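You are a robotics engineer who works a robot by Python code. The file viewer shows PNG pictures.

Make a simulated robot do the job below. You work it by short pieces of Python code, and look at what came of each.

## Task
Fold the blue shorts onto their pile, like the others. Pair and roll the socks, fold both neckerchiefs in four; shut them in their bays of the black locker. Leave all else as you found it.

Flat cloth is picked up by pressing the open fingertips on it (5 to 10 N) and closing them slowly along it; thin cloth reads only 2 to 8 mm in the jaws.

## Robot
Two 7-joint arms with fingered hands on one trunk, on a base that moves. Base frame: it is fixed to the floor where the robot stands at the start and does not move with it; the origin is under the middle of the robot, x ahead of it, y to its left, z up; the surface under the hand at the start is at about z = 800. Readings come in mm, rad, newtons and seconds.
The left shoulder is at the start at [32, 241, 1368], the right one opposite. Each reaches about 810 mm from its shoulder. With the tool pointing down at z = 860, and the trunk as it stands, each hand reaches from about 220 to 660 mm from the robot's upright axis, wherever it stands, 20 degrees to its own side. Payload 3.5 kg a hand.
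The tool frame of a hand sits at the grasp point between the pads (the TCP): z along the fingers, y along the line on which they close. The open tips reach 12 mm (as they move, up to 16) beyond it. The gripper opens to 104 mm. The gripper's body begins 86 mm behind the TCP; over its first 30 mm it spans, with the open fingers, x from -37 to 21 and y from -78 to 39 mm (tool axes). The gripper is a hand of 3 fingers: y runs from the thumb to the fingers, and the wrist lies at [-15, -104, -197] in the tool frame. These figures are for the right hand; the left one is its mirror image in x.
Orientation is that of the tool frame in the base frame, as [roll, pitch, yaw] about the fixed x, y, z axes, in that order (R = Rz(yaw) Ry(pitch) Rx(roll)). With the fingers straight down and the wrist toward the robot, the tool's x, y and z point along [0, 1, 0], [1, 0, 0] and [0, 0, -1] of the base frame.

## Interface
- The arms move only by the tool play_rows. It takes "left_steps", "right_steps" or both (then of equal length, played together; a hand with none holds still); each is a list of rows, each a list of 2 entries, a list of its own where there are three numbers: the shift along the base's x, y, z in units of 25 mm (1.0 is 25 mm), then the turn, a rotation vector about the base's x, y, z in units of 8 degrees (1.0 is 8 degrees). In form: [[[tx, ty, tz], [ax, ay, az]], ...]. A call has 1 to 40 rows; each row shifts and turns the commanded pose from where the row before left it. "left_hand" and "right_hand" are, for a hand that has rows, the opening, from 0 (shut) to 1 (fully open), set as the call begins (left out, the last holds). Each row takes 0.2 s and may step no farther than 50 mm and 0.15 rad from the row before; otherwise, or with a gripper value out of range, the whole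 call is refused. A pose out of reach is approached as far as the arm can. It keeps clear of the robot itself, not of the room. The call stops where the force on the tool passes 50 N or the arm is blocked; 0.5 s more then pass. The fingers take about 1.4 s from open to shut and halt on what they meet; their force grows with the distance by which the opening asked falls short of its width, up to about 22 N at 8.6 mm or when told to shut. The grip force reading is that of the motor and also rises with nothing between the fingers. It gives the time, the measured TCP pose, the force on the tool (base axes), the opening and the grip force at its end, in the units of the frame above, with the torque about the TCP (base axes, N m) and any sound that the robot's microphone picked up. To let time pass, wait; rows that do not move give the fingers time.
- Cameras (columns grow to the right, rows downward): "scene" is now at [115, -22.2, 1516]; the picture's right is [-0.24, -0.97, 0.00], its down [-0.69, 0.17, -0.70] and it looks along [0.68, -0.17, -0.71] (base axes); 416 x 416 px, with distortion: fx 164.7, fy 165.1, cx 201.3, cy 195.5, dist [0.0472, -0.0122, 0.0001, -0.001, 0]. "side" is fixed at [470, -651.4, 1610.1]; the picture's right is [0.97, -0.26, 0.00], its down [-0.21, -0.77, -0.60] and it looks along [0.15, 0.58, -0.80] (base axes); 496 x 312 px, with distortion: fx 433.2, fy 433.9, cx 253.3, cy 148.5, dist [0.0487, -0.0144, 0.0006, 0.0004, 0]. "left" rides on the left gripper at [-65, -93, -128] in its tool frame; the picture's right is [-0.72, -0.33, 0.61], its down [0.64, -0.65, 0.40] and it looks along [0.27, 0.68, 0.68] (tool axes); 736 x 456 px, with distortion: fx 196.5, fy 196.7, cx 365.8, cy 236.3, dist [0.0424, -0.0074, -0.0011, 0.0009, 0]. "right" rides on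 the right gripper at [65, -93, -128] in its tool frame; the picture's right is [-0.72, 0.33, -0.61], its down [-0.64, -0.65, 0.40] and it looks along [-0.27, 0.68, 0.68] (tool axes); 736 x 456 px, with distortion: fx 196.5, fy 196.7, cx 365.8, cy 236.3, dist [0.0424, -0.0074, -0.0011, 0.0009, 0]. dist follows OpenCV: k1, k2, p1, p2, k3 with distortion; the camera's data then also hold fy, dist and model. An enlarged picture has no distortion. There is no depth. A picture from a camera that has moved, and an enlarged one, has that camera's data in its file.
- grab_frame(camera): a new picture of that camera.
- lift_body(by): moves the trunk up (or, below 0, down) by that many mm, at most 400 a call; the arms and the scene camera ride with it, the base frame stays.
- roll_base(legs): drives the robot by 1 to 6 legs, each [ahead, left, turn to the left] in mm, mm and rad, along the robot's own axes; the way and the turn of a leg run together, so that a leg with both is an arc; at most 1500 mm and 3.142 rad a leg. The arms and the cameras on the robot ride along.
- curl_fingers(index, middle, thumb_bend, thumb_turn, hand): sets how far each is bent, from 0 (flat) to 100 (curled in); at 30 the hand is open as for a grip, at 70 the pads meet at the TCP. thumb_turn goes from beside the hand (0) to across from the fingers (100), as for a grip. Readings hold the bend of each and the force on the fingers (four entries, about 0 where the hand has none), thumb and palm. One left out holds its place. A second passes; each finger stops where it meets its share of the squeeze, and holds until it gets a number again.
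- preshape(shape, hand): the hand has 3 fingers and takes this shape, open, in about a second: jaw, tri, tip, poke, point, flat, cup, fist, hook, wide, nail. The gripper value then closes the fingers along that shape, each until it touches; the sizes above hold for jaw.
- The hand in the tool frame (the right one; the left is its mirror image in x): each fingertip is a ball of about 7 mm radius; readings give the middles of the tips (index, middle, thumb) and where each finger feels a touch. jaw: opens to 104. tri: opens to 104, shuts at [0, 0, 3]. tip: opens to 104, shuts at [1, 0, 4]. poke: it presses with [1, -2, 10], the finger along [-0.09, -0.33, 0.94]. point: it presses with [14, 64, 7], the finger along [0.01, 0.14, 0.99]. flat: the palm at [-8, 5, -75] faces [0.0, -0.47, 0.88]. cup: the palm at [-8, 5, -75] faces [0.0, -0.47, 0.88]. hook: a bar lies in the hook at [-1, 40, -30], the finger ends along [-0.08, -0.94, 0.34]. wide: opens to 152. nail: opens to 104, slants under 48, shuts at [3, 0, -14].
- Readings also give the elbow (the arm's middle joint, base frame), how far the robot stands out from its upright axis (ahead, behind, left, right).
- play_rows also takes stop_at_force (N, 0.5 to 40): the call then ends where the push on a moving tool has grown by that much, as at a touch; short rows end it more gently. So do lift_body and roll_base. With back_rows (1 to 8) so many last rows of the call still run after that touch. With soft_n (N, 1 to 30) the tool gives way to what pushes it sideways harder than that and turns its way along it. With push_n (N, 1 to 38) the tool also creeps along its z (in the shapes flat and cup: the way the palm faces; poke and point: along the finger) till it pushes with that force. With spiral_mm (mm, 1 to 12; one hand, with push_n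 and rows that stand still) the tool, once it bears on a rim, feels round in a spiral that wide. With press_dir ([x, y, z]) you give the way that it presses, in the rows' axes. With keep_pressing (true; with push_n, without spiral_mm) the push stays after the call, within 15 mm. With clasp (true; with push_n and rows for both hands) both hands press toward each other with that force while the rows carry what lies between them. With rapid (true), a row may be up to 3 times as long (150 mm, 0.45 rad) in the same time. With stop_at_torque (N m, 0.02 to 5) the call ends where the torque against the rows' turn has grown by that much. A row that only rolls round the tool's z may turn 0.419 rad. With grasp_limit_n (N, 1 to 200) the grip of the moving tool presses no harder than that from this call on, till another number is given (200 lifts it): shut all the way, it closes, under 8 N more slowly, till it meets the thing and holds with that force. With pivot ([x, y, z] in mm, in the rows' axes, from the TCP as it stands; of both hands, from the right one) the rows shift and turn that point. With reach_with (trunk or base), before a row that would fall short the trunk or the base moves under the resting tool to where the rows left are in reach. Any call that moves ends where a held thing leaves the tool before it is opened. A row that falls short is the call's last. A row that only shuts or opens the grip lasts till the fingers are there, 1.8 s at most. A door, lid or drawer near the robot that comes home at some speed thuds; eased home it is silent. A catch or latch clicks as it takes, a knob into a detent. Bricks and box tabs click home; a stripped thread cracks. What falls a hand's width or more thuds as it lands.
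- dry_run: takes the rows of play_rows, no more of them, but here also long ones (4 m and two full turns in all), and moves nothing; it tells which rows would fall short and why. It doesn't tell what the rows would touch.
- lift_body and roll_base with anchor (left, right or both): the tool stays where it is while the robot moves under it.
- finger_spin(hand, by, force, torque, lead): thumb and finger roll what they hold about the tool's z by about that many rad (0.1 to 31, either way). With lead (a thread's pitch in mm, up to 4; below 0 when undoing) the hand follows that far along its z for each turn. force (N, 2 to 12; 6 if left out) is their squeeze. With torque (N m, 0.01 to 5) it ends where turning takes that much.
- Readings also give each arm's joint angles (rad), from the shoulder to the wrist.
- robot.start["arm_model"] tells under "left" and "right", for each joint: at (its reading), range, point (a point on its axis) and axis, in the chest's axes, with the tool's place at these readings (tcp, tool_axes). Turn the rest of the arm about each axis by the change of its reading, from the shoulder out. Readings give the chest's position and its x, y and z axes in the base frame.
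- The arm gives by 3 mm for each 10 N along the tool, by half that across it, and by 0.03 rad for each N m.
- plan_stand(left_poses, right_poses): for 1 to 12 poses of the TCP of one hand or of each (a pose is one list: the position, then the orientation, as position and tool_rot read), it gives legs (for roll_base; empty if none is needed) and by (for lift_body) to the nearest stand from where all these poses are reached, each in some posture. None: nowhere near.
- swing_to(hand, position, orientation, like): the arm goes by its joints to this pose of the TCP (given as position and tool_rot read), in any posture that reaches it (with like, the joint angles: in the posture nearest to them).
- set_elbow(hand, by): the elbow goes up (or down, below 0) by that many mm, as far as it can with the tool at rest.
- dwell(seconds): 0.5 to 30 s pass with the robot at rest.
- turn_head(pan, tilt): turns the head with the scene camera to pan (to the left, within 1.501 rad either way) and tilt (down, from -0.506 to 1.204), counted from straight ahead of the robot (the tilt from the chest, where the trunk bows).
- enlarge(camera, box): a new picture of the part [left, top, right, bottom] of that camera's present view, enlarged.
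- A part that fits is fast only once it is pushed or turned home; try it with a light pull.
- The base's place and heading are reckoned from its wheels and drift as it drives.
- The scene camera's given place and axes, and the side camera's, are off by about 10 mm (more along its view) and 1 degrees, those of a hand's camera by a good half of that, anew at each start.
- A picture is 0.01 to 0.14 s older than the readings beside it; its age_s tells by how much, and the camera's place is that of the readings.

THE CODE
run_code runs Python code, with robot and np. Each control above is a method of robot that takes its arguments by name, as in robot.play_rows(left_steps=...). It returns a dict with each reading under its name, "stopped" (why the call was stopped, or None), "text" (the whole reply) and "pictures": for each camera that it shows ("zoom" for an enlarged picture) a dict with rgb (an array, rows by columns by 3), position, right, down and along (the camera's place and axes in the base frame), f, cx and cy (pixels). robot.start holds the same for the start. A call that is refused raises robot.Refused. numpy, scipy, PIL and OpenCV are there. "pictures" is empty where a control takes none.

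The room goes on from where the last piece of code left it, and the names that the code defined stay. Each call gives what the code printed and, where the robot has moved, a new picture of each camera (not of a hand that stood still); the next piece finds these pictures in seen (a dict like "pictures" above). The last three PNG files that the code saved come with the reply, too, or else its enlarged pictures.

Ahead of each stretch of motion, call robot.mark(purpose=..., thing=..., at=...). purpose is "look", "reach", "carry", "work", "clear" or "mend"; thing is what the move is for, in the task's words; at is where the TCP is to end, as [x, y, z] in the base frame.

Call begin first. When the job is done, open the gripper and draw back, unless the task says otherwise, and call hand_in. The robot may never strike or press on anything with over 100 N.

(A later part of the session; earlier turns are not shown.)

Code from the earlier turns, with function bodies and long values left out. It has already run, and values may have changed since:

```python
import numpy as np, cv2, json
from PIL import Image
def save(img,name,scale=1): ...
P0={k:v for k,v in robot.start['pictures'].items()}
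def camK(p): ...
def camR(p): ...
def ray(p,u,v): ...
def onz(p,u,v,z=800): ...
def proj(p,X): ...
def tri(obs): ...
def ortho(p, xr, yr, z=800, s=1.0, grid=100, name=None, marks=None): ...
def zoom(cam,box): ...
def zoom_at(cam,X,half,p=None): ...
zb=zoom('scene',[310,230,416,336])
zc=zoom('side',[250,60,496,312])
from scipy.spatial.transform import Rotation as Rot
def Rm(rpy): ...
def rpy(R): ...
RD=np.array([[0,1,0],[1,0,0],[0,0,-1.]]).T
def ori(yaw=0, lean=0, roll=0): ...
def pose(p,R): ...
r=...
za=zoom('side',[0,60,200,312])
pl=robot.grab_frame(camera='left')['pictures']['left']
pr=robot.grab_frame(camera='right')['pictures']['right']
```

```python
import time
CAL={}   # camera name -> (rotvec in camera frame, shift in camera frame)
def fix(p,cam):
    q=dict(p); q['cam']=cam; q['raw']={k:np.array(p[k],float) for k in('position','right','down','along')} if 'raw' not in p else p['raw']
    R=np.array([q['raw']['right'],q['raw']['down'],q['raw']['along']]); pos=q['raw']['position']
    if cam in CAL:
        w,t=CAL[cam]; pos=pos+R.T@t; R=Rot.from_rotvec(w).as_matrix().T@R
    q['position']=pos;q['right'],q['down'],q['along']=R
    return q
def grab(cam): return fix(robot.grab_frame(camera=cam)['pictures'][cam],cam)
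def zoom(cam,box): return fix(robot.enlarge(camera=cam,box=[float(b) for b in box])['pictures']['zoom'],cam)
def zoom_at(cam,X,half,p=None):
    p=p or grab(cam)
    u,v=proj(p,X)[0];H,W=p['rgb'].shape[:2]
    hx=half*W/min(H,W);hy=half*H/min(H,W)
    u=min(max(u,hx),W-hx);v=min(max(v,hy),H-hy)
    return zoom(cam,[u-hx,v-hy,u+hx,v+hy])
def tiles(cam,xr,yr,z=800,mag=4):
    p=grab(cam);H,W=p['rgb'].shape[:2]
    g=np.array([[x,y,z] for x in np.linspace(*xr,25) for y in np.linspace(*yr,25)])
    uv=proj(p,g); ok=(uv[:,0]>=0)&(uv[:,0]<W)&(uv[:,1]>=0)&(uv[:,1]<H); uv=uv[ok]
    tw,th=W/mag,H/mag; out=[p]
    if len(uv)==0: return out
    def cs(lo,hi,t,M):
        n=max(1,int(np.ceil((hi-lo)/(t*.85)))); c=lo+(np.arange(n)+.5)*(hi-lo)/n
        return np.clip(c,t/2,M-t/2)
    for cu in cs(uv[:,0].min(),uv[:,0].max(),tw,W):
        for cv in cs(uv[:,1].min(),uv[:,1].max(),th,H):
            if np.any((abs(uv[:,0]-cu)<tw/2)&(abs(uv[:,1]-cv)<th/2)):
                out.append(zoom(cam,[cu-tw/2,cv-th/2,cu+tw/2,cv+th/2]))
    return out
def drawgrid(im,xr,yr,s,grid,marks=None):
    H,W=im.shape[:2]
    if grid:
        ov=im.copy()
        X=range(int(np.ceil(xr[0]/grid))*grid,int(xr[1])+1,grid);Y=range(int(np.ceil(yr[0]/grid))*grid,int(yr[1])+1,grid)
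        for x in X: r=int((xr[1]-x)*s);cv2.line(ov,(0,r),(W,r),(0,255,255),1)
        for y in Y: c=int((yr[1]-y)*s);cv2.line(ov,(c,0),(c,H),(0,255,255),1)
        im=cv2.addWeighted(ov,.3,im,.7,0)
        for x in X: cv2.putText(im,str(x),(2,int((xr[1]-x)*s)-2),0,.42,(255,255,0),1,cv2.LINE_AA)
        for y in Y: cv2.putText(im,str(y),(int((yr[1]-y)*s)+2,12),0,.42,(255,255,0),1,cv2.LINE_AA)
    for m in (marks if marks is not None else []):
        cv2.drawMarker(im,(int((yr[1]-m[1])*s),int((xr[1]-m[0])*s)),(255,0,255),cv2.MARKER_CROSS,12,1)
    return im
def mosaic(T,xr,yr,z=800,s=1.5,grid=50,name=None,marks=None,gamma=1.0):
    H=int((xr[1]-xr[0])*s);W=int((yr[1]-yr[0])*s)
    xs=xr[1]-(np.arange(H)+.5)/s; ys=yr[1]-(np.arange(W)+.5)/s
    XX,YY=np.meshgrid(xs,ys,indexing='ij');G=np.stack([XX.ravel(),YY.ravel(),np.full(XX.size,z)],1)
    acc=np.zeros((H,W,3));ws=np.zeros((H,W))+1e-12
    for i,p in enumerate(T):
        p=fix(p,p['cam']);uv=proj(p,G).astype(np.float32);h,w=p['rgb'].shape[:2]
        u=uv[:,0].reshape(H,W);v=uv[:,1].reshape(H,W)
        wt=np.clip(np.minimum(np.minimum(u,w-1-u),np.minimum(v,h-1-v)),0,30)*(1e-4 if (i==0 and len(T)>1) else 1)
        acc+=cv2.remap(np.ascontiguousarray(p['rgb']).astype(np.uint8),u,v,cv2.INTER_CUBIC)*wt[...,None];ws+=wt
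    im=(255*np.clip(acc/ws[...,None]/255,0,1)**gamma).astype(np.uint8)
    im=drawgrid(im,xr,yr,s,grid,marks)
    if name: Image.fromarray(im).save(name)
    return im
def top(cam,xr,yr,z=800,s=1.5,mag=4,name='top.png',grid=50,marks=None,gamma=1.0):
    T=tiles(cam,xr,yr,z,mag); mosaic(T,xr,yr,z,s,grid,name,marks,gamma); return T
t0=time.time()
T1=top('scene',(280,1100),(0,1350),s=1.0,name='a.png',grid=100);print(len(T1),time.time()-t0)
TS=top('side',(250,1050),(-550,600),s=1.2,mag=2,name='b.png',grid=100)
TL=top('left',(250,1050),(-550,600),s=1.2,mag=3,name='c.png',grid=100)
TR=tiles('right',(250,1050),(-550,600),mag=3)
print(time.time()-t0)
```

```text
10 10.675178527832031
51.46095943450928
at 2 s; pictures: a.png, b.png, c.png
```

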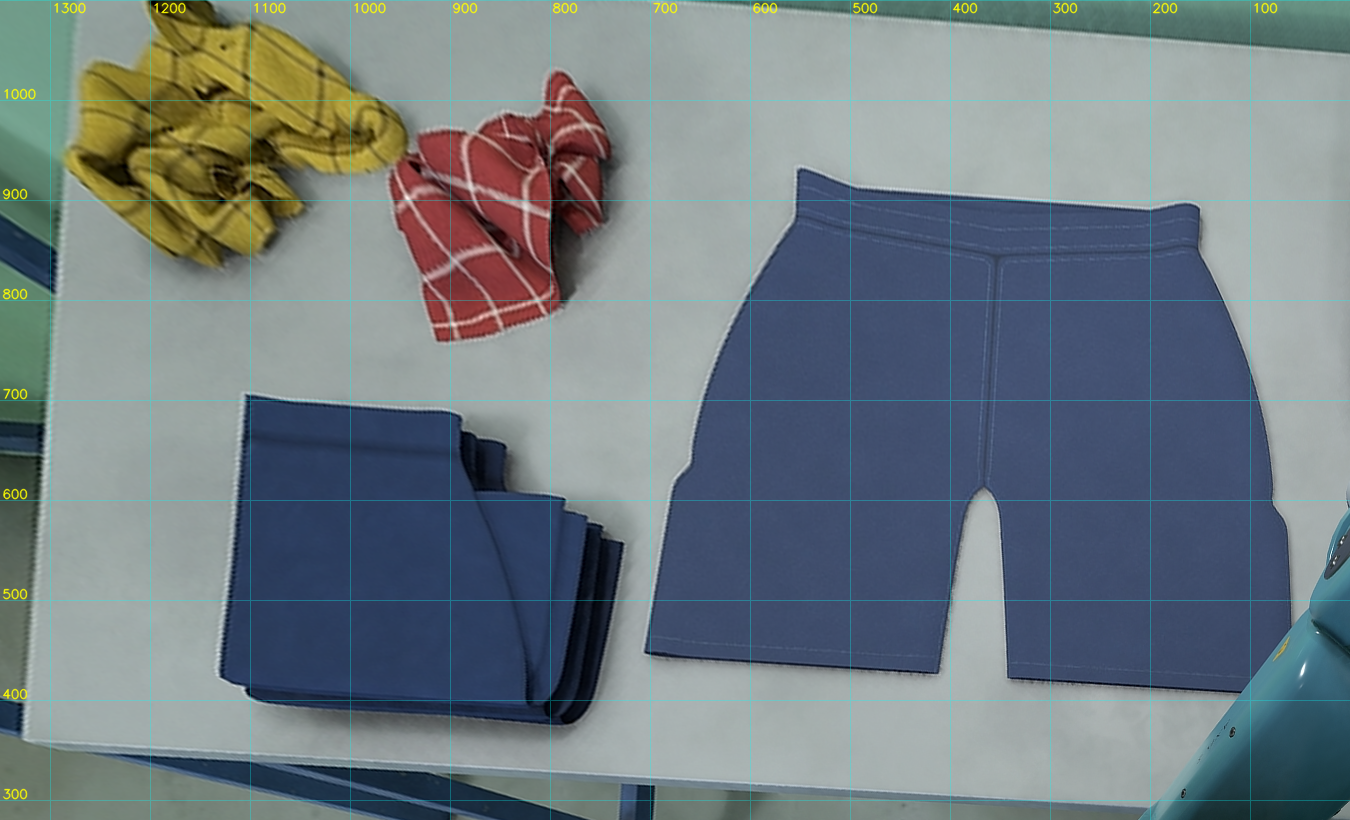

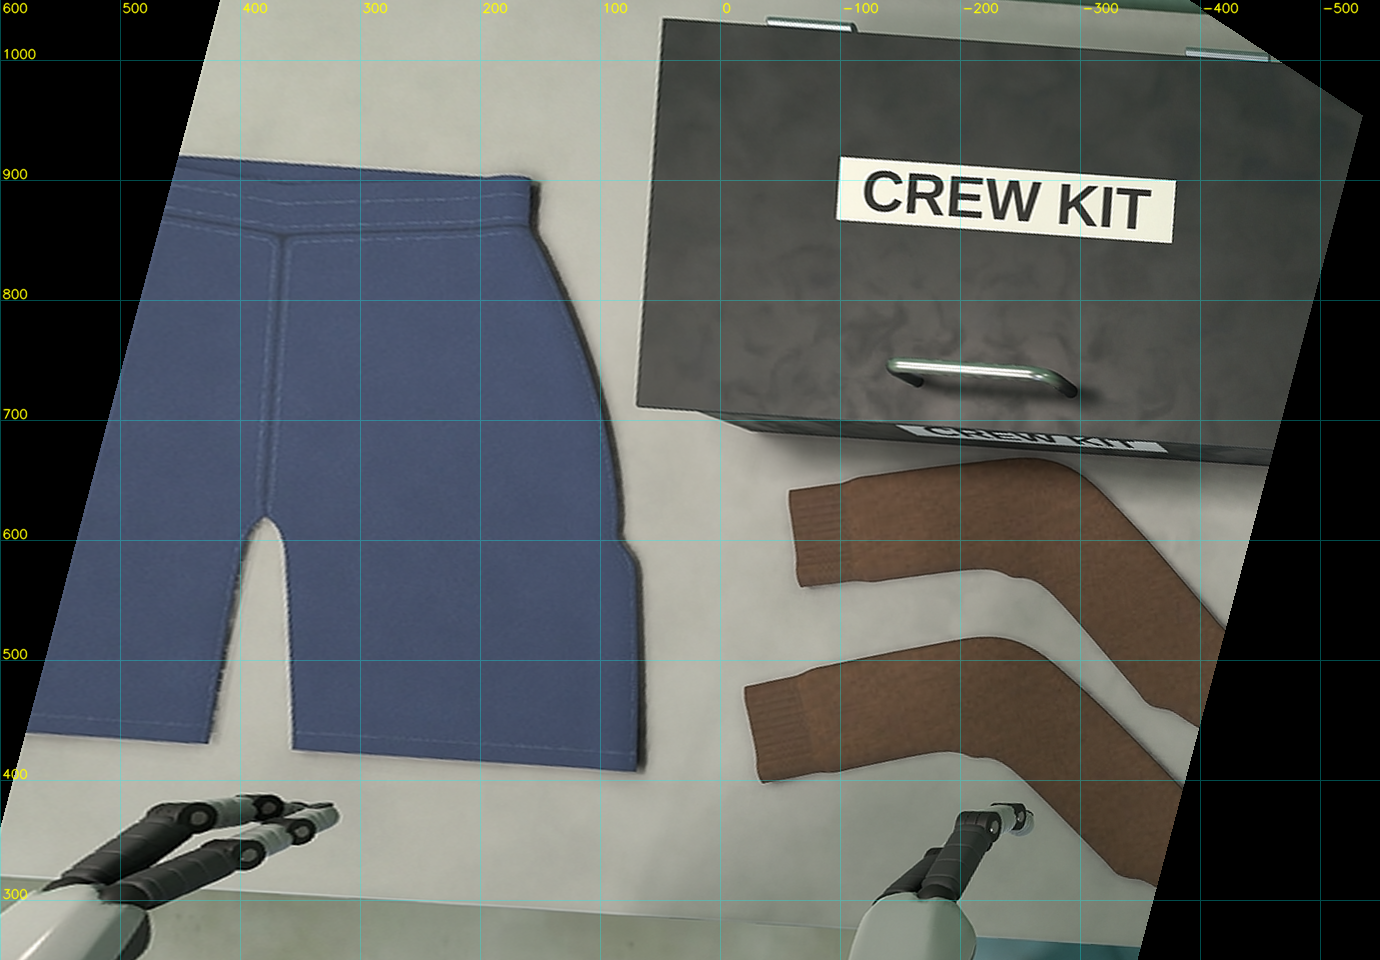

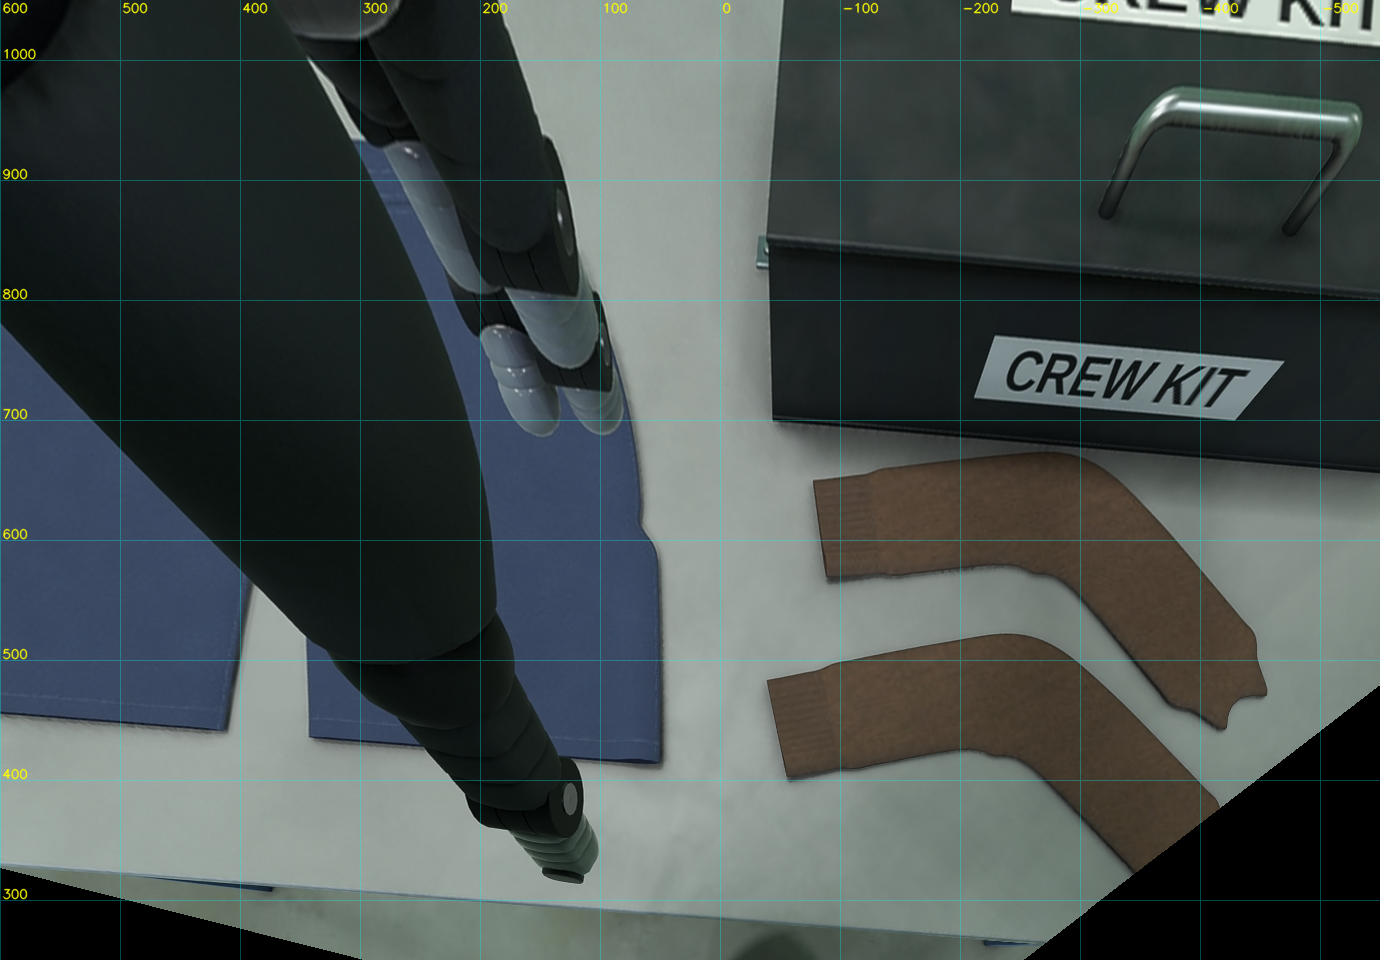

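```python
mosaic(TR,(250,1050),(-550,600),s=1.2,name='a.png',grid=100)
S0=robot.start
def tips(st,h):
    R=Rm(st[h+'_tool_rot']);return np.array(st[h+'_position'])+np.array(st[h+'_fingertips'])@R.T
def annot(p,pts,scale=1):
    im=np.ascontiguousarray(p['rgb']).astype(np.uint8)
    if scale!=1: im=cv2.resize(im,None,fx=scale,fy=scale,interpolation=cv2.INTER_CUBIC)
    for u,v in proj(p,pts):
        if u>-1000: cv2.drawMarker(im,(int(round((u+.5)*scale-.5)),int(round((v+.5)*scale-.5))),(255,0,255),cv2.MARKER_CROSS,10,1)
    return im
tl,tr=tips(S0,'left'),tips(S0,'right')
zs1=zoom_at('side',tl.mean(0),45); zs2=zoom_at('side',tr.mean(0),45)
zl=zoom_at('left',tl.mean(0),110); zr=zoom_at('right',tr.mean(0),110)
save(np.vstack([annot(zs1,tl,1.5),annot(zs2,tr,1.5)]),'b.png')
save(np.vstack([annot(zl,tl),annot(zr,tr)]),'c.png')
print(proj(zs1,tl),proj(zs2,tr),proj(zl,tl),proj(zr,tr))
```

```text
[[322.23323091 152.50702292]
 [319.83545839 132.7599933 ]
 [ 93.50985409 182.52067545]] [[344.56701007 112.69188926]
 [351.75657641 155.35128251]
 [ 37.54706663 201.29502851]] [[354.92241288 161.67339341]
 [332.43206277 184.07310056]
 [449.18633846 409.81369922]] [[382.68899896 161.17103005]
 [404.56343258 184.41654068]
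 [289.5972566  409.39643731]]
at 2 s; pictures: a.png, b.png, c.png
```

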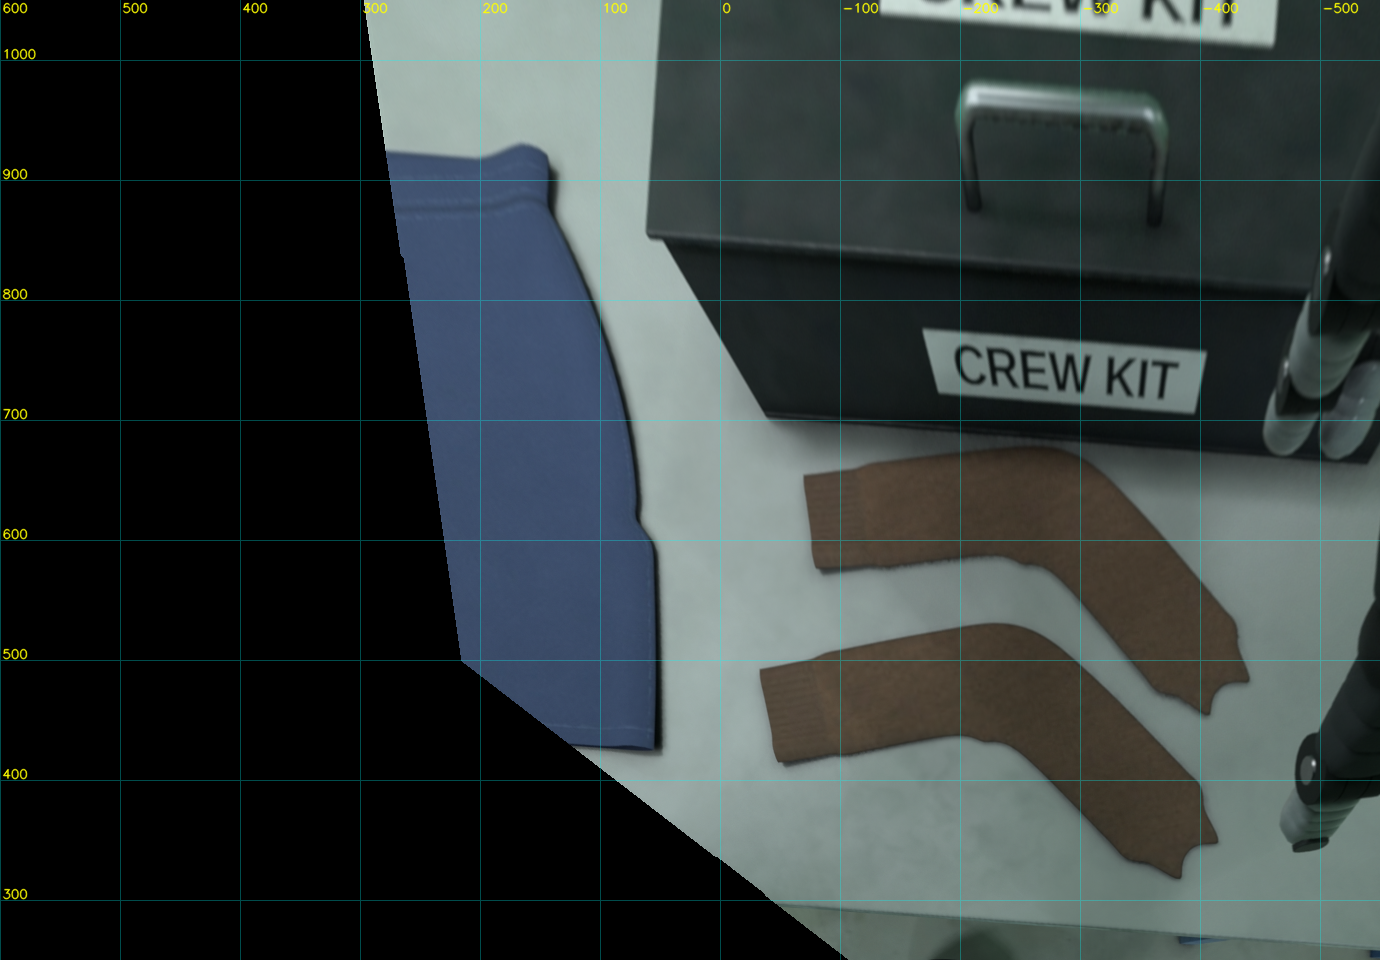

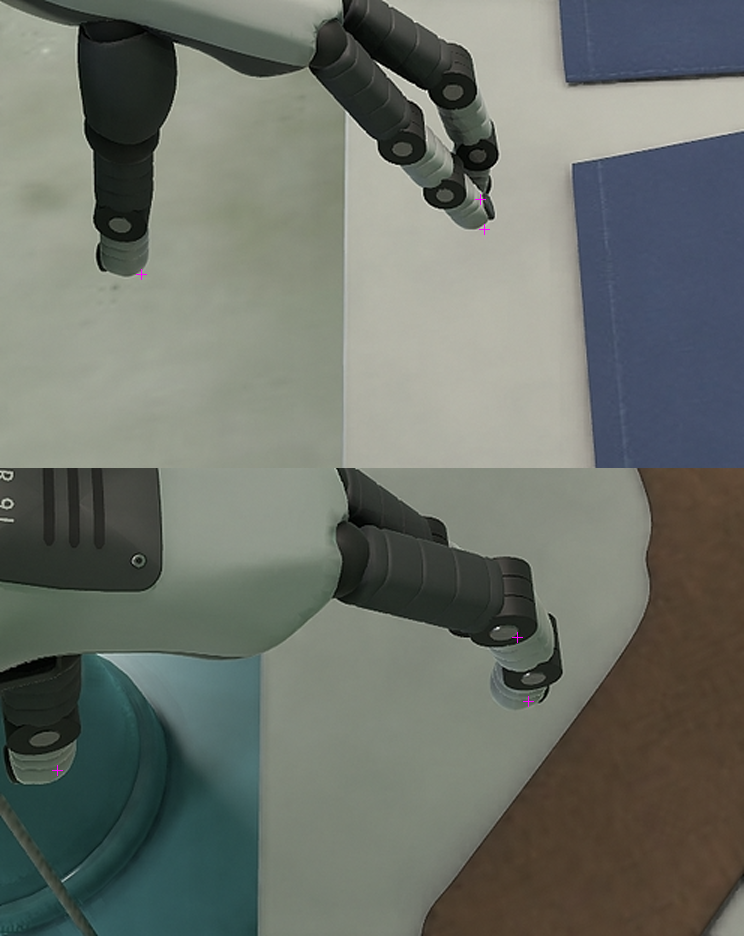

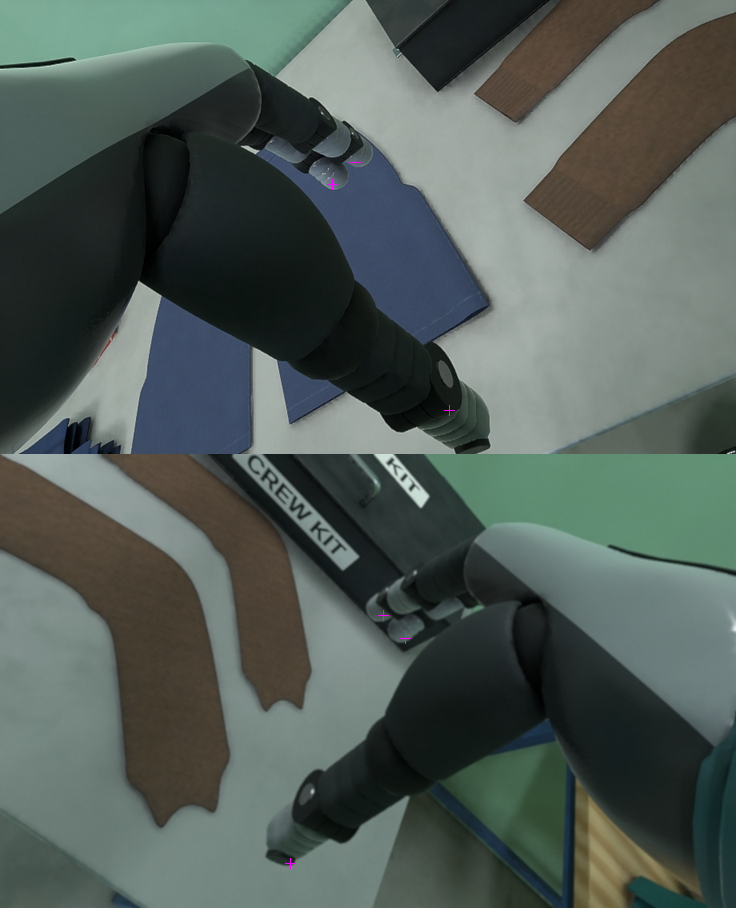

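```python
from scipy.optimize import least_squares
OBS=[]  # (cam, raw pose dict, ray in camera frame, point name or known xyz, sigma_mm)
def rawpose(p): 
    r=p.get('raw',p); return np.array(r['position'],float),np.array([r['right'],r['down'],r['along']],float)
def add_px(cam,p,u,v,pt,sig=1.5):
    o,w=ray(p,u,v); d=camR(p)@w; OBS.append((cam,rawpose(p),d,pt,sig))
def add_xy(cam,p,x,y,pt,z=800,sig=1.5):
    w=np.array([x,y,z])-p['position']; w/=np.linalg.norm(w); OBS.append((cam,rawpose(p),camR(p)@w,pt,sig))
def addm(cam,p,d,xr1,yr1,s,z=800,sig=1.5):
    for k,(c,r) in d.items(): add_xy(cam,p,xr1-(r+.5)/s,yr1-(c+.5)/s,k,z,sig)
addm('scene',T1[0],dict(hLo=(645,654),hLi=(938,673),hRi=(1008,678),crotch=(984,487),wR=(1199,206),seam=(997,257),notchR=(1272,497)),1100,1350,1.0)
addm('side',TS[0],dict(hLi=(209,743),hRi=(293,749),hRo=(637,771),crotch=(265,516),wR=(531,178),seam=(282,236),notchR=(618,537),s1a=(789,491),s1b=(800,586),s2a=(744,687),s2b=(762,782),
   boxbl=(752,431),lidFL=(637,406),lidBL=(663,18),lab1=(836,219),lab2=(1172,243)),1050,600,1.2)
addm('left',TL[0],dict(hLi=(227,731),hRi=(309,738),hRo=(660,763),notchR=(640,522),s1a=(813,481),s1b=(827,578),s2a=(767,680),s2b=(787,777),t1a=(1267,693),t1b=(1225,729),boxbl=(773,420),lidFL=(767,237),fl1=(974,398),fl2=(1236,420),fl3=(1284,362),fl4=(995,336)),1050,600,1.2)
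addm('right',TR[0],dict(hRo=(654,749),notchR=(636,515),s1a=(804,476),s1b=(817,569),s2a=(760,670),s2b=(778,762),t1a=(1249,681),t1b=(1209,714),t2a=(1218,842),t2b=(1180,878),boxbl=(766,416),lidFL=(647,233),fl1=(938,393),fl2=(1195,413),fl3=(1206,352),fl4=(923,329),lab2=(1274,46)),1050,600,1.2)
p0=fix(P0['scene'],'scene')
addm('scene',p0,dict(hLi=(382,485),hRi=(438,490),crotch=(415,331),wR=(590,96),s1a=(766,314),s1b=(774,377),t1a=(1067,450),t1b=(1040,474),t2a=(1047,561),t2b=(1022,586),boxbl=(738,273)),1050,900,0.8,sig=3)
for p,pts,uvs,sc in((zs1,[tl[0],tl[2]],[(472,213),(127,255)],1.5),(zs2,[tr[1],tr[2]],[(513,220),(47,294)],1.5)):
    for X,(u,v) in zip(pts,uvs): add_px('side',p,u/sc,v/sc,X,2.5)
for X,(u,v) in zip(tl,[(358,150),(329,171),(467,420)]): add_px('left',zl,u,v,X,2.5)
for X,(u,v) in zip(tr,[(383,147),(405,172),(288,382)]): add_px('right',zr,u,v,X,2.5)
ZK=dict(hLo=5,hLi=5,hRi=5,hRo=5,crotch=5,seam=5,notchR=5,s1a=4,s1b=4,s2a=4,s2b=4,t1a=4,t1b=4,t2a=4,t2b=4,boxbl=0)
def BA(zt_prior=(800,10),verbose=True):
    cams=['scene','side','left','right']; names=sorted({o[3] for o in OBS if isinstance(o[3],str)})
    X0=[]
    for n in names:
        A=np.zeros((3,3));b=np.zeros(3);cnt=0
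        for cam,(pos,R),d,pt,sig in OBS:
            if isinstance(pt,str) and pt==n:
                w=R.T@d;M=np.eye(3)-np.outer(w,w);A+=M;b+=M@pos;cnt+=1
        A[2,2]+=1e-3;b[2]+=1e-3*805
        X0.append(np.linalg.solve(A,b))
    x0=np.concatenate([np.zeros(24),[800],np.ravel(X0)])
    def res(x):
        C={c:(Rot.from_rotvec(x[6*i:6*i+3]).as_matrix(),x[6*i+3:6*i+6]) for i,c in enumerate(cams)}
        Pn=dict(zip(names,x[25:].reshape(-1,3)));out=[]
        for cam,(pos,R),d,pt,sig in OBS:
            X=Pn[pt] if isinstance(pt,str) else pt
            Rc,t=C[cam];o=pos+R.T@t;w=R.T@Rc@d;e=(X-o)-w*((X-o)@w);out+=list(e/sig)
        for i,c in enumerate(cams):
            k=1 if i<2 else .6
            out+=list(x[6*i:6*i+3]/(0.012*k))+list(x[6*i+3:6*i+6]/(np.array([7,7,12])*k))
        for n in names:
            if n in ZK: out.append((Pn[n][2]-x[24]-ZK[n])/1.5)
            else: out.append((Pn[n][2]-830)/500)
        out.append((x[24]-zt_prior[0])/zt_prior[1]); return np.array(out)
    r=least_squares(res,x0,loss='soft_l1',f_scale=2,x_scale='jac')
    x=r.x
    for i,c in enumerate(cams): CAL[c]=(x[6*i:6*i+3],x[6*i+3:6*i+6])
    Pn=dict(zip(names,x[25:].reshape(-1,3)))
    if verbose:
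        for c in cams: print(c,np.degrees(CAL[c][0]).round(2),CAL[c][1].round(1))
        print('table z',x[24].round(1),'rms',np.sqrt(np.mean(r.fun**2)).round(2))
        e=np.linalg.norm(r.fun[:3*len(OBS)].reshape(-1,3),axis=1)
        print([(OBS[i][0],OBS[i][3] if isinstance(OBS[i][3],str) else 'tip',round(e[i]*OBS[i][4],1)) for i in np.argsort(-e)[:8]])
    return Pn
np.set_printoptions(suppress=True,precision=1,linewidth=150)
Pn=BA()
for k,v in Pn.items(): print(k,v)
```

```text
scene [-0.2  1.1 -0.3] [-0.1  5.   8.6]
side [-0.8  0.  -0.2] [ 2.6 -5.3  2.5]
left [-0.1  0.4 -0.6] [-1.7  3.6  9.6]
right [ 0.1 -0.1 -0.3] [ 0.6  5.9 -8.8]
table z 803.1 rms 0.35
[('left', 'tip', np.float64(3.2)), ('side', 'notchR', np.float64(1.6)), ('left', 'tip', np.float64(2.6)), ('scene', 'wR', np.float64(3.1)), ('right', 'tip', np.float64(2.5)), ('scene', 'notchR', np.float64(1.4)), ('scene', 'crotch', np.float64(1.1)), ('right', 'tip', np.float64(1.9))]
boxbl [689.4 -40.3 803.6]
crotch [615.6 346.8 807.8]
fl1 [ 675.1 -191.5  833.3]
fl2 [ 661.8 -389.5  833.2]
fl3 [ 662.1 -388.7  868.6]
fl4 [ 677.2 -191.9  867.9]
hLi [432.  391.4 807.9]
hLo [451.2 674.  808.1]
hRi [426.7 324.4 808.2]
hRo [410.1  48.1 808.3]
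lab1 [ 849.9 -128.1  831.8]
lab2 [ 797.6 -418.8  908.3]
lidBL [1006.7    6.6  833.2]
lidFL [677.9 -39.3 909.6]
notchR [602.   64.3 808.3]
s1a [638.4 -73.  806.6]
s1b [560.8 -83.9 807.2]
s2a [477.9 -37.  806.7]
s2b [400.6 -53.  807.4]
seam [842.9 332.3 808.1]
t1a [ 471.7 -441.7  807.1]
t1b [ 443.1 -408.4  807. ]
t2a [ 337.7 -416.7  807.1]
t2b [ 307.6 -385.5  807.1]
wR [892.3 133.2 809.3]
at 2 s; pictures: none, as the robot has not moved
```

```python
za=zoom('left',[480,330,736,456]); zb=zoom('right',[0,280,240,456]); zc=zoom('side',[0,60,160,312])
save(np.vstack([za['rgb'],zb['rgb']]),'a.png',1.3)
ps=grab('side'); save(ps['rgb'],'b.png',2.5)
for z in (300,600,800,1000,1200): print(z,proj(ps,[[0,0,z],[100,0,z],[200,0,z]]).round(0).tolist())
```

```text
300 [[51.0, 266.0], [85.0, 258.0], [117.0, 250.0]]
600 [[6.0, 222.0], [48.0, 213.0], [89.0, 204.0]]
800 [[-36.0, 180.0], [14.0, 170.0], [61.0, 161.0]]
1000 [[-98.0, 121.0], [-36.0, 110.0], [23.0, 100.0]]
1200 [[-192.0, 30.0], [-112.0, 19.0], [-36.0, 9.0]]
at 2 s; pictures: a.png, b.png
```

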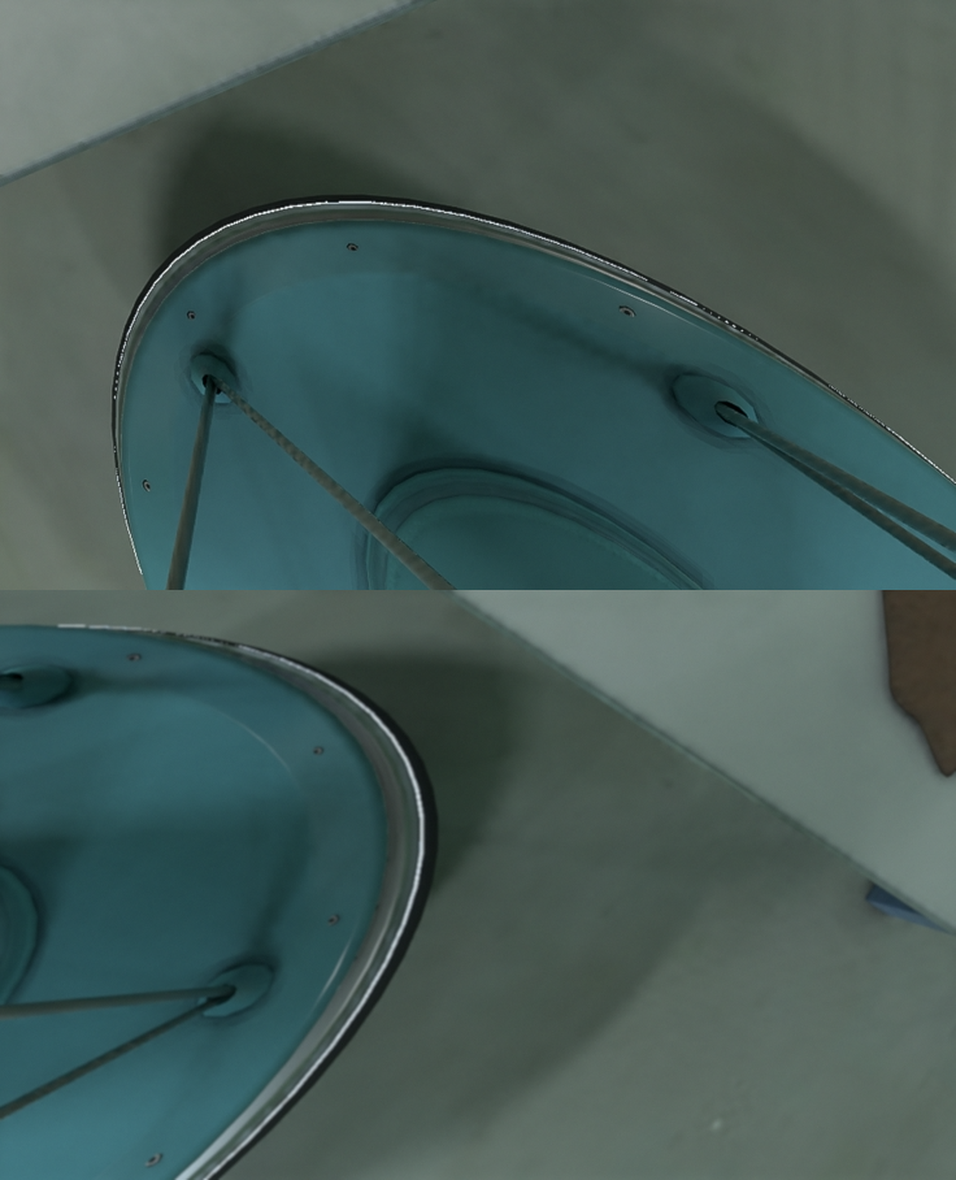

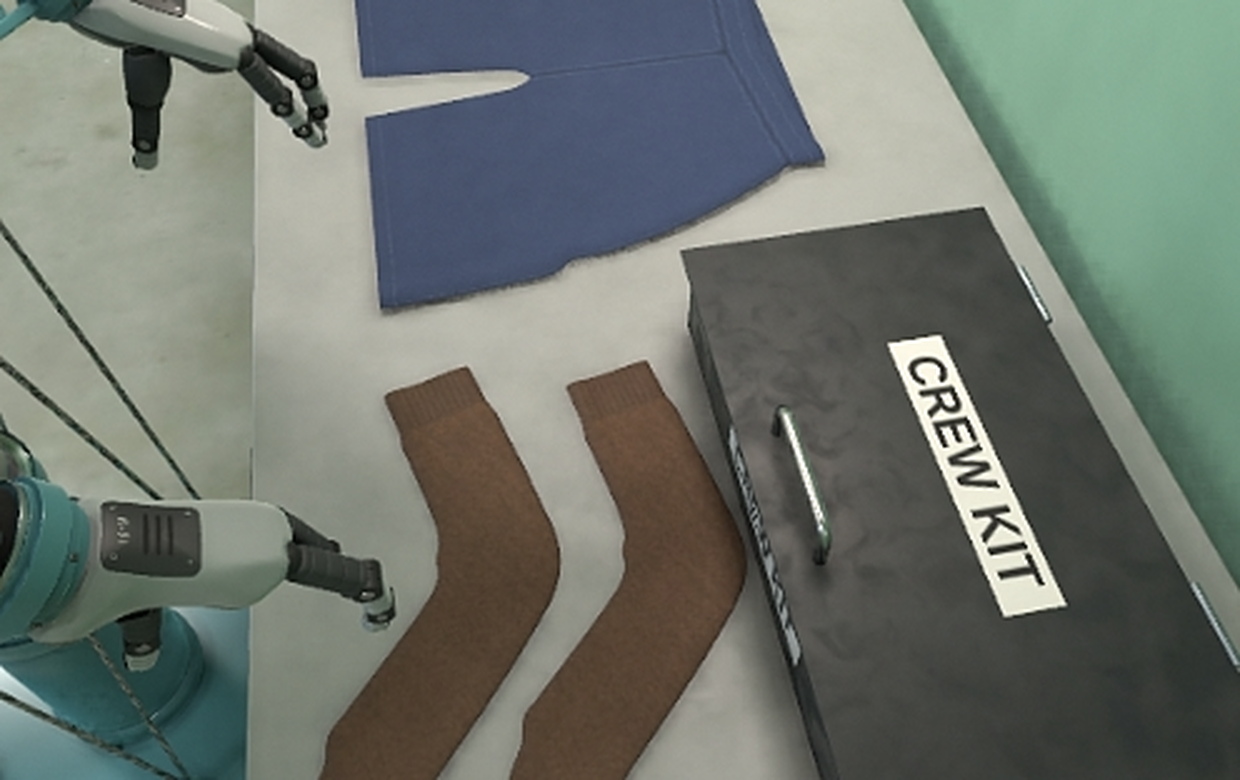

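```python
A1,e=tri([(za,212/1.3,380/1.3),(zb,15/1.3,(680-593)/1.3)]);print(A1,e)
A2,e=tri([(za,735/1.3,412/1.3),(zb,230/1.3,(992-593)/1.3)]);print(A2,e)
def plane(p,a,b):
    o,w1=ray(p,*a);_,w2=ray(p,*b);n=np.cross(w1,w2);return o,n/np.linalg.norm(n)
def lineat(pl1,pl2,z):
    return np.linalg.solve(np.array([pl1[1],pl2[1],[0,0,1]]),[pl1[1]@pl1[0],pl2[1]@pl2[0],z])
sA=plane(ps,(0,222/2.5),(198/2.5,497/2.5)); sB=plane(ps,(0,358/2.5),(160/2.5,497/2.5))
l1=plane(za,(212/1.3,385/1.3),(176/1.3,588/1.3)); l2=plane(za,(218/1.3,385/1.3),(452/1.3,588/1.3))
for n,a in(('A',sA),('B',sB)):
    for m,b in(('1',l1),('2',l2)): print(n,m,[lineat(a,b,z) for z in (200,400,780,1000)])
print('base rim',onz(za,340/1.3,198/1.3,A1[2]),onz(zb,435/1.3,(830-593)/1.3,A1[2]))
AM=robot.start['arm_model']
def fk(h,q):
    m=AM[h];T=np.eye(4);pts=[];axs=[]
    for i in range(7):
        a=np.array(m['axis'][i]);a=a/np.linalg.norm(a);p=np.array(m['point'][i])
        pts.append(T[:3,:3]@p+T[:3,3]);axs.append(T[:3,:3]@a)
        R=Rot.from_rotvec(a*(q[i]-m['at'][i])).as_matrix();M=np.eye(4);M[:3,:3]=R;M[:3,3]=p-R@p;T=T@M
    return T[:3,:3]@np.array(m['tcp'])+T[:3,3],T[:3,:3]@np.array(m['tool_axes']).T,np.array(pts),np.array(axs)
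def ik(h,p,R,q0=None,it=80):
    m=AM[h];lo,hi=np.array(m['range']).T;lo=lo+.03;hi=hi-.03
    q=np.array(m['at'] if q0 is None else q0,float)
    for k in range(it):
        t,Rt,pts,axs=fk(h,q);e=np.r_[(p-t)/300,Rot.from_matrix(R@Rt.T).as_rotvec()]
        if np.linalg.norm(e)<1e-3: break
        J=np.vstack([np.cross(axs,t-pts).T/300,axs.T])
        for _ in range(3):
            dq=J.T@np.linalg.solve(J@J.T+.003*np.eye(6),e)
            b=((q<=lo)&(dq<0))|((q>=hi)&(dq>0))
            if not b.any():break
            J[:,b]=0
        q=np.clip(q+dq*min(1,.4/np.abs(dq).max()),lo,hi)
    return q,np.linalg.norm(e[:3])*300,np.degrees(np.linalg.norm(e[3:])),pts
for h in('left','right'):
    t,R,pts,_=fk(h,S0[h+'_joint angles']);C=np.array(S0['chest axes']).T
    print(C@t+S0['chest position'],[C@p+S0['chest position'] for p in pts])
```

```text
[168.6  69.7 314. ] [1.9, 1.9]
[  80.3 -164.4  315.7] [3.3, 3.3]
A 1 [array([159.3,  79. , 200. ]), array([147.4,  93.6, 400. ]), array([124.7, 121.3, 780. ]), array([ 111.5,  137.3, 1000. ])]
A 2 [array([155.9,  86.1, 200. ]), array([166.4,  54.1, 400. ]), array([186.2,  -6.6, 780. ]), array([ 197.7,  -41.8, 1000. ])]
B 1 [array([ 326.2, -133.1,  200. ]), array([-198.4,  533.4,  400. ]), array([-1195.1,  1799.7,   780. ]), array([-1772.1,  2532.9,  1000. ])]
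B 2 [array([162.5,  88.7, 200. ]), array([157.7,  50.8, 400. ]), array([148.6, -21.3, 780. ]), array([ 143.4,  -63. , 1000. ])]
base rim [224.4 -83.8 314. ] [ 191.4 -172.8  314. ]
[ 346.     5.6 1067.1] [array([  31.6,  172.8, 1368.2]), array([  31.6,  239.8, 1368.2]), array([  52.4,  232.4, 1280.5]), array([ 119. ,  193.5, 1081.8]), array([ 168.9,  128.6, 1127.1]), array([ 241.6,   20.6, 1264.5]), array([ 274.7,   20.6, 1220.5])]
[ 340.4 -371.7 1061.2] [array([  31.6, -174.2, 1368.2]), array([  31.6, -241.2, 1368.2]), array([   8.3, -312.2, 1317.1]), array([ -18.2, -483.4, 1193.1]), array([  73.1, -466.1, 1204.1]), array([ 236.2, -387.1, 1258.6]), array([ 269.2, -387. , 1214.7])]
at 2 s; pictures: none, as the robot has not moved
```

```python
ST=dict(robot.start)
def cur(h): return np.array(ST[h+'_position'],float),Rm(ST[h+'_tool_rot'])
def row(p0,R0,p1,R1):
    return [[float(a) for a in (np.array(p1)-p0)/25],[float(a) for a in np.degrees(Rot.from_matrix(R1@R0.T).as_rotvec())/8]]
for x in (680,720,760,800,850,900):
    p,R=cur('left')
    r=robot.dry_run(left_steps=[row(p,R,[x,241,805],ori())])
    print(x,r['text'])
```

```text
680 left hand would fall short: row 1 (row 1: the arm is stretched; short by 85.0 mm and 0.0 rad; the last pose is in reach with the trunk moved by -200.0 mm; with reach_with the robot looks for a place from which the rows are in reach)
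left fingertips at the last pose, as now bent (base frame): [[738.0, 235.0, 802.0], [739.0, 252.0, 801.0], [621.0, 241.0, 803.0]]
720 left hand would fall short: row 1 (row 1: the arm is stretched; short by 122.0 mm and 0.0 rad; the last pose is in reach with the trunk moved by -250.0 mm; with reach_with the robot looks for a place from which the rows are in reach)
left fingertips at the last pose, as now bent (base frame): [[778.0, 235.0, 802.0], [779.0, 252.0, 801.0], [661.0, 241.0, 803.0]]
760 left hand would fall short: row 1 (row 1: the arm is stretched; short by 158.0 mm and 0.0 rad; the last pose is in reach with the trunk moved by -350.0 mm; with reach_with the robot looks for a place from which the rows are in reach)
left fingertips at the last pose, as now bent (base frame): [[818.0, 235.0, 802.0], [819.0, 252.0, 801.0], [701.0, 241.0, 803.0]]
800 left hand would fall short: row 1 (row 1: the arm is stretched; short by 196.0 mm and 0.0 rad; the last pose is in reach with the trunk moved by -400.0 mm; with reach_with the robot looks for a place from which the rows are in reach)
left fingertips at the last pose, as now bent (base frame): [[858.0, 235.0, 802.0], [859.0, 252.0, 801.0], [741.0, 241.0, 803.0]]
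850 left hand would fall short: row 1 (row 1: the arm is stretched; short by 243.0 mm and 0.0 rad; the last pose is in reach with the trunk moved by -450.0 mm; with reach_with the robot looks for a place from which the rows are in reach)
left fingertips at the last pose, as now bent (base frame): [[908.0, 235.0, 802.0], [909.0, 252.0, 801.0], [791.0, 241.0, 803.0]]
900 left hand would fall short: row 1 (row 1: the arm is stretched; short by 290.0 mm and 0.0 rad; no clear posture reaches the last pose from here; it does with the base 200.0 mm ahead and 0.0 to the left and the trunk moved by -300.0; with reach_with the robot looks for a place from which the rows are in reach)
left fingertips at the last pose, as now bent (base frame): [[958.0, 235.0, 802.0], [959.0, 252.0, 801.0], [841.0, 241.0, 803.0]]
at 2 s; pictures: scene, side
```

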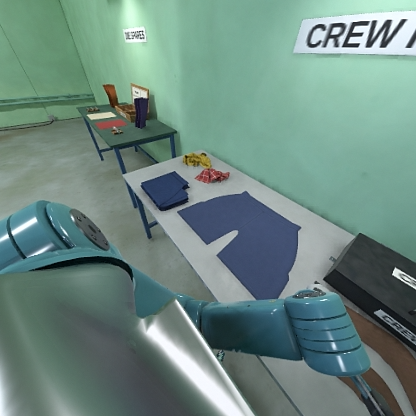

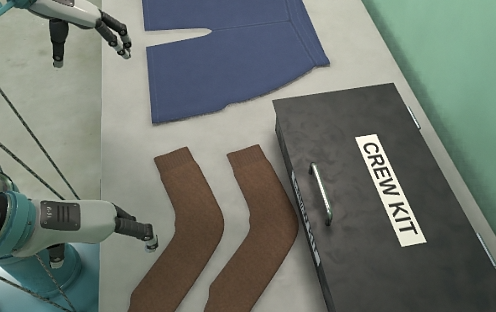

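```python
from scipy.interpolate import PchipInterpolator
from scipy.spatial.transform import Slerp
LOG=[]
def upd(r):
    global ST
    for k,v in r.items():
        if k not in('pictures',): ST[k]=v
    LOG.append({k:v for k,v in r.items() if k!='pictures'}); return r
def yawlean(R):
    y=R[:,1];z=R[:,2]
    return np.degrees(np.arctan2(y[1],y[0])),z
def show(hs=('left','right')):
    print('t',ST['t'],'stopped:',ST['stopped'],'base',ST['robot x, y, heading'],'chest',ST['chest position'])
    for h in hs:
        p,R=cur(h);yw,z=yawlean(R)
        print(h,p,'yaw %.0f'%yw,'z',np.round(z,2).tolist(),'F',ST[h+'_ft_force'],'w',ST[h+'_grip_width'],'gf',ST[h+'_grip_force'],'ff',ST[h+'_finger forces'],'q',ST[h+'_joint angles'])
    extra=[l for l in ST['text'].split('\n') if not any(l.startswith(k) for k in('t:','left_','right_','trunk','robot x','stands','chest','head'))]
    if extra: print(extra)
def curve(h,wps,start=None,smooth=True):
    p0,R0=start or cur(h);Ps=[p0];Rs=[R0]
    for w in wps:
        if isinstance(w,tuple): p,R=w
        else: p,R=w,None
        Ps.append(np.array(p,float) if p is not None else Ps[-1]);Rs.append(R if R is not None else Rs[-1])
    return np.array(Ps),Rot.from_matrix(Rs)
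def plan(L=None,R=None,v=40,w=0.12,smooth=True,ease=True,nmin=1,starts=None):
    C={h:curve(h,x,(starts or {}).get(h)) for h,x in(('left',L),('right',R)) if x}
    n=max(len(c[0]) for c in C.values())
    def seglen(c): return np.maximum(np.linalg.norm(np.diff(c[0],axis=0),axis=1)/v,(c[1][1:]*c[1][:-1].inv()).magnitude()/w)+1e-3
    same=all(len(c[0])==n for c in C.values())
    K={}
    for h,c in C.items():
        d=np.max([seglen(k) for k in C.values()],0) if same else seglen(c)
        K[h]=np.r_[0,np.cumsum(d)]
    tot=max(k[-1] for k in K.values());N=max(nmin,int(np.ceil(tot*(1.0 if not ease else 1.0)+(1.5 if ease else 0))))
    while True:
        wt=np.ones(N)
        if ease and N>=4: wt[0]=wt[-1]=.4;wt[1]=wt[-2]=.8
        s=np.r_[0,np.cumsum(wt)]/wt.sum();out={};poses={};ok=True
        for h,c in C.items():
            k=K[h]/K[h][-1];s=np.clip(s,0,1)
            P=PchipInterpolator(k,c[0])(s) if smooth and len(k)>2 else np.stack([np.interp(s,k,c[0][:,i]) for i in range(3)],1)
            Q=Slerp(k,c[1])(s).as_matrix()
            out[h]=[row(P[i],Q[i],P[i+1],Q[i+1]) for i in range(N)];poses[h]=list(zip(P,Q))
            if max(np.linalg.norm(r[0])*25 for r in out[h])>49.5 or max(np.linalg.norm(r[1]) for r in out[h])*np.radians(8)>.148: ok=False
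        if ok: return out,poses
        N+=1
def dry(L=None,R=None,**k):
    out,_=plan(L,R,**k);n=len(next(iter(out.values())))
    if n>40:
        out,ps=plan(L,R,**k);idx=np.linspace(0,n,41).round().astype(int)
        out={h:[row(*ps[h][a],*ps[h][b]) for a,b in zip(idx[:-1],idx[1:])] for h in ps}
    t=robot.dry_run(**{h+'_steps':r for h,r in out.items()})['text']
    t='\n'.join(l for l in t.split('\n') if 'fingertips at' not in l); print(n,'rows:',t); return t
def go(L=None,R=None,lh=None,rh=None,v=40,w=0.12,smooth=True,ease=True,nmin=1,hold=0,check=True,quiet=False,**kw):
    out,_=plan(L,R,v,w,smooth,ease,nmin)
    for h in out: out[h]+= [[[0,0,0],[0,0,0]]]*hold
    n=len(next(iter(out.values())))
    for a in range(0,n,40):
        args={h+'_steps':r[a:a+40] for h,r in out.items()}
        if check:
            t=robot.dry_run(**args)['text']
            if 'would fall short' in t or 'refus' in t: raise RuntimeError('not run: '+t)
        if a==0:
            if lh is not None: args['left_hand']=lh
            if rh is not None: args['right_hand']=rh
        r=upd(robot.play_rows(**args,**kw))
        if r['stopped']: break
    if not quiet: show(list(out))
    return r
def opening(mm): return float(np.clip(mm/104,0,1))
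def chest_of(base,hd,cpos,pitch):
    Rz=Rot.from_euler('z',hd,degrees=True).as_matrix()
    return np.array([base[0],base[1],0])+Rz@np.array(cpos,float),Rz@Rot.from_euler('y',pitch,degrees=True).as_matrix()
rng=np.random.default_rng(0)
def reach(h,p,R,chest=None,tries=12,q0=None):
    cp,cR=chest or (np.array(ST['chest position']),np.array(ST['chest axes']).T)
    lo,hi=np.array(AM[h]['range']).T;best=None;sg=1 if h=='left' else -1
    for k in range(tries):
        q=np.array(q0 if q0 is not None else ST[h+'_joint angles'])+(rng.normal(0,.7,7) if k else 0)
        q,ep,er,pts=ik(h,cR.T@(np.array(p,float)-cp),cR.T@R,np.clip(q,lo+.03,hi-.03))
        c=ep+er*4
        if best is None or c<best[0]-.5: best=(c,q,ep,er,cR@pts[3]+cp)
        if c<2: break
    return best[1:]
def rr(h,p,R,chest=None,**k):
    q,ep,er,el=reach(h,p,R,chest,**k); print(h,np.array(p),'err %.0f mm %.0f deg'%(ep,er),'q',np.round(q,2).tolist(),'elbow',el.round(0))
def tilt(R,axis,deg): return Rot.from_rotvec(np.array(axis,float)/np.linalg.norm(axis)*np.radians(deg)).as_matrix()@R
ch=chest_of((130,440),20,(38,0,1118),3)
for yw in (30,45,60): rr('right',[870,500,815],ori(yw),ch)
for yw in (-50,-70,-90): rr('left',[470,640,815],ori(yw),ch)
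```

```text
right [870 500 815] err 0 mm 0 deg q [1.18, 0.17, -0.64, 0.66, 0.61, -1.01, 0.06] elbow [ 543.  297. 1011.]
right [870 500 815] err 0 mm 0 deg q [1.28, 0.14, -0.62, 0.42, 0.87, -0.96, -0.41] elbow [ 549.  308. 1037.]
right [870 500 815] err 16 mm 1 deg q [1.43, 0.06, -0.72, 0.06, 1.24, -0.95, -0.95] elbow [ 553.  303. 1045.]
left [470 640 815] err 0 mm 0 deg q [0.45, 0.36, -0.51, 2.13, 0.88, -1.61, -0.32] elbow [196. 820. 862.]
left [470 640 815] err 0 mm 0 deg q [0.57, 0.39, -0.57, 1.98, 1.14, -1.63, -0.62] elbow [219. 836. 882.]
left [470 640 815] err 0 mm 0 deg q [0.69, 0.38, -0.65, 1.82, 1.32, -1.71, -0.93] elbow [247. 840. 900.]
at 2 s; pictures: none, as the robot has not moved
```

```python
def drive(x,y,hd,**kw):
    bx,by,bh=ST['robot x, y, heading'];th=np.radians(hd)-bh;a=bh+th/2
    d=np.array([x-bx,y-by]);c,s=np.cos(a),np.sin(a);k=1 if abs(th)<1e-6 else (th/2)/np.sin(th/2)
    leg=[float(k*(c*d[0]+s*d[1])),float(k*(-s*d[0]+c*d[1])),float(th)]
    t0=ST['t'];r=upd(robot.roll_base(legs=[leg],**kw));print('leg',np.round(leg,2).tolist(),'took',round(ST['t']-t0,1));return r
def lift(by,**kw):
    r=upd(robot.lift_body(by=by,**kw));print('chest',ST['chest position'],ST['chest axes'],ST['trunk travel left (down, up)'],'out',ST['stands out']);return r
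def head(pan,tl): return upd(robot.turn_head(pan=float(pan),tilt=float(tl)))
def mark(p,t,at): robot.mark(purpose=p,thing=t,at=[float(a) for a in at])
upd(r if 't' in r else robot.start); ST['t']=1.7
mark('reach','blue shorts',[470,640,810])
drive(30,440,20)
head(-0.1,0.8)
show()
```

```text
leg [104.6, 429.75, 0.35] took 3.9
t 7.2 stopped: None base [29.1, 431.9, 0.357] chest [40.9, 435.0, 1369.4]
left [ 354.   556.1 1067. ] yaw 20 z [-0.0, -0.0, -1.0] F [0.0, 0.4, 1.8] w 103.5 gf 0.1 ff [0.1, 0.0, 0.0, 0.0, 0.0, 0.1] q [0.342, -0.019, -0.908, 2.176, -0.3, -1.962, 0.759]
right [ 477.5  199.2 1061.8] yaw 20 z [0.0, 0.0, -1.0] F [0.2, 0.9, -0.4] w 103.5 gf 0.0 ff [0.1, 0.0, 0.0, 0.0, 0.0, 0.0] q [-0.393, 0.901, 0.326, 2.363, 0.728, -1.278, 0.45]
at 7 s; pictures: scene, right, left, side
```

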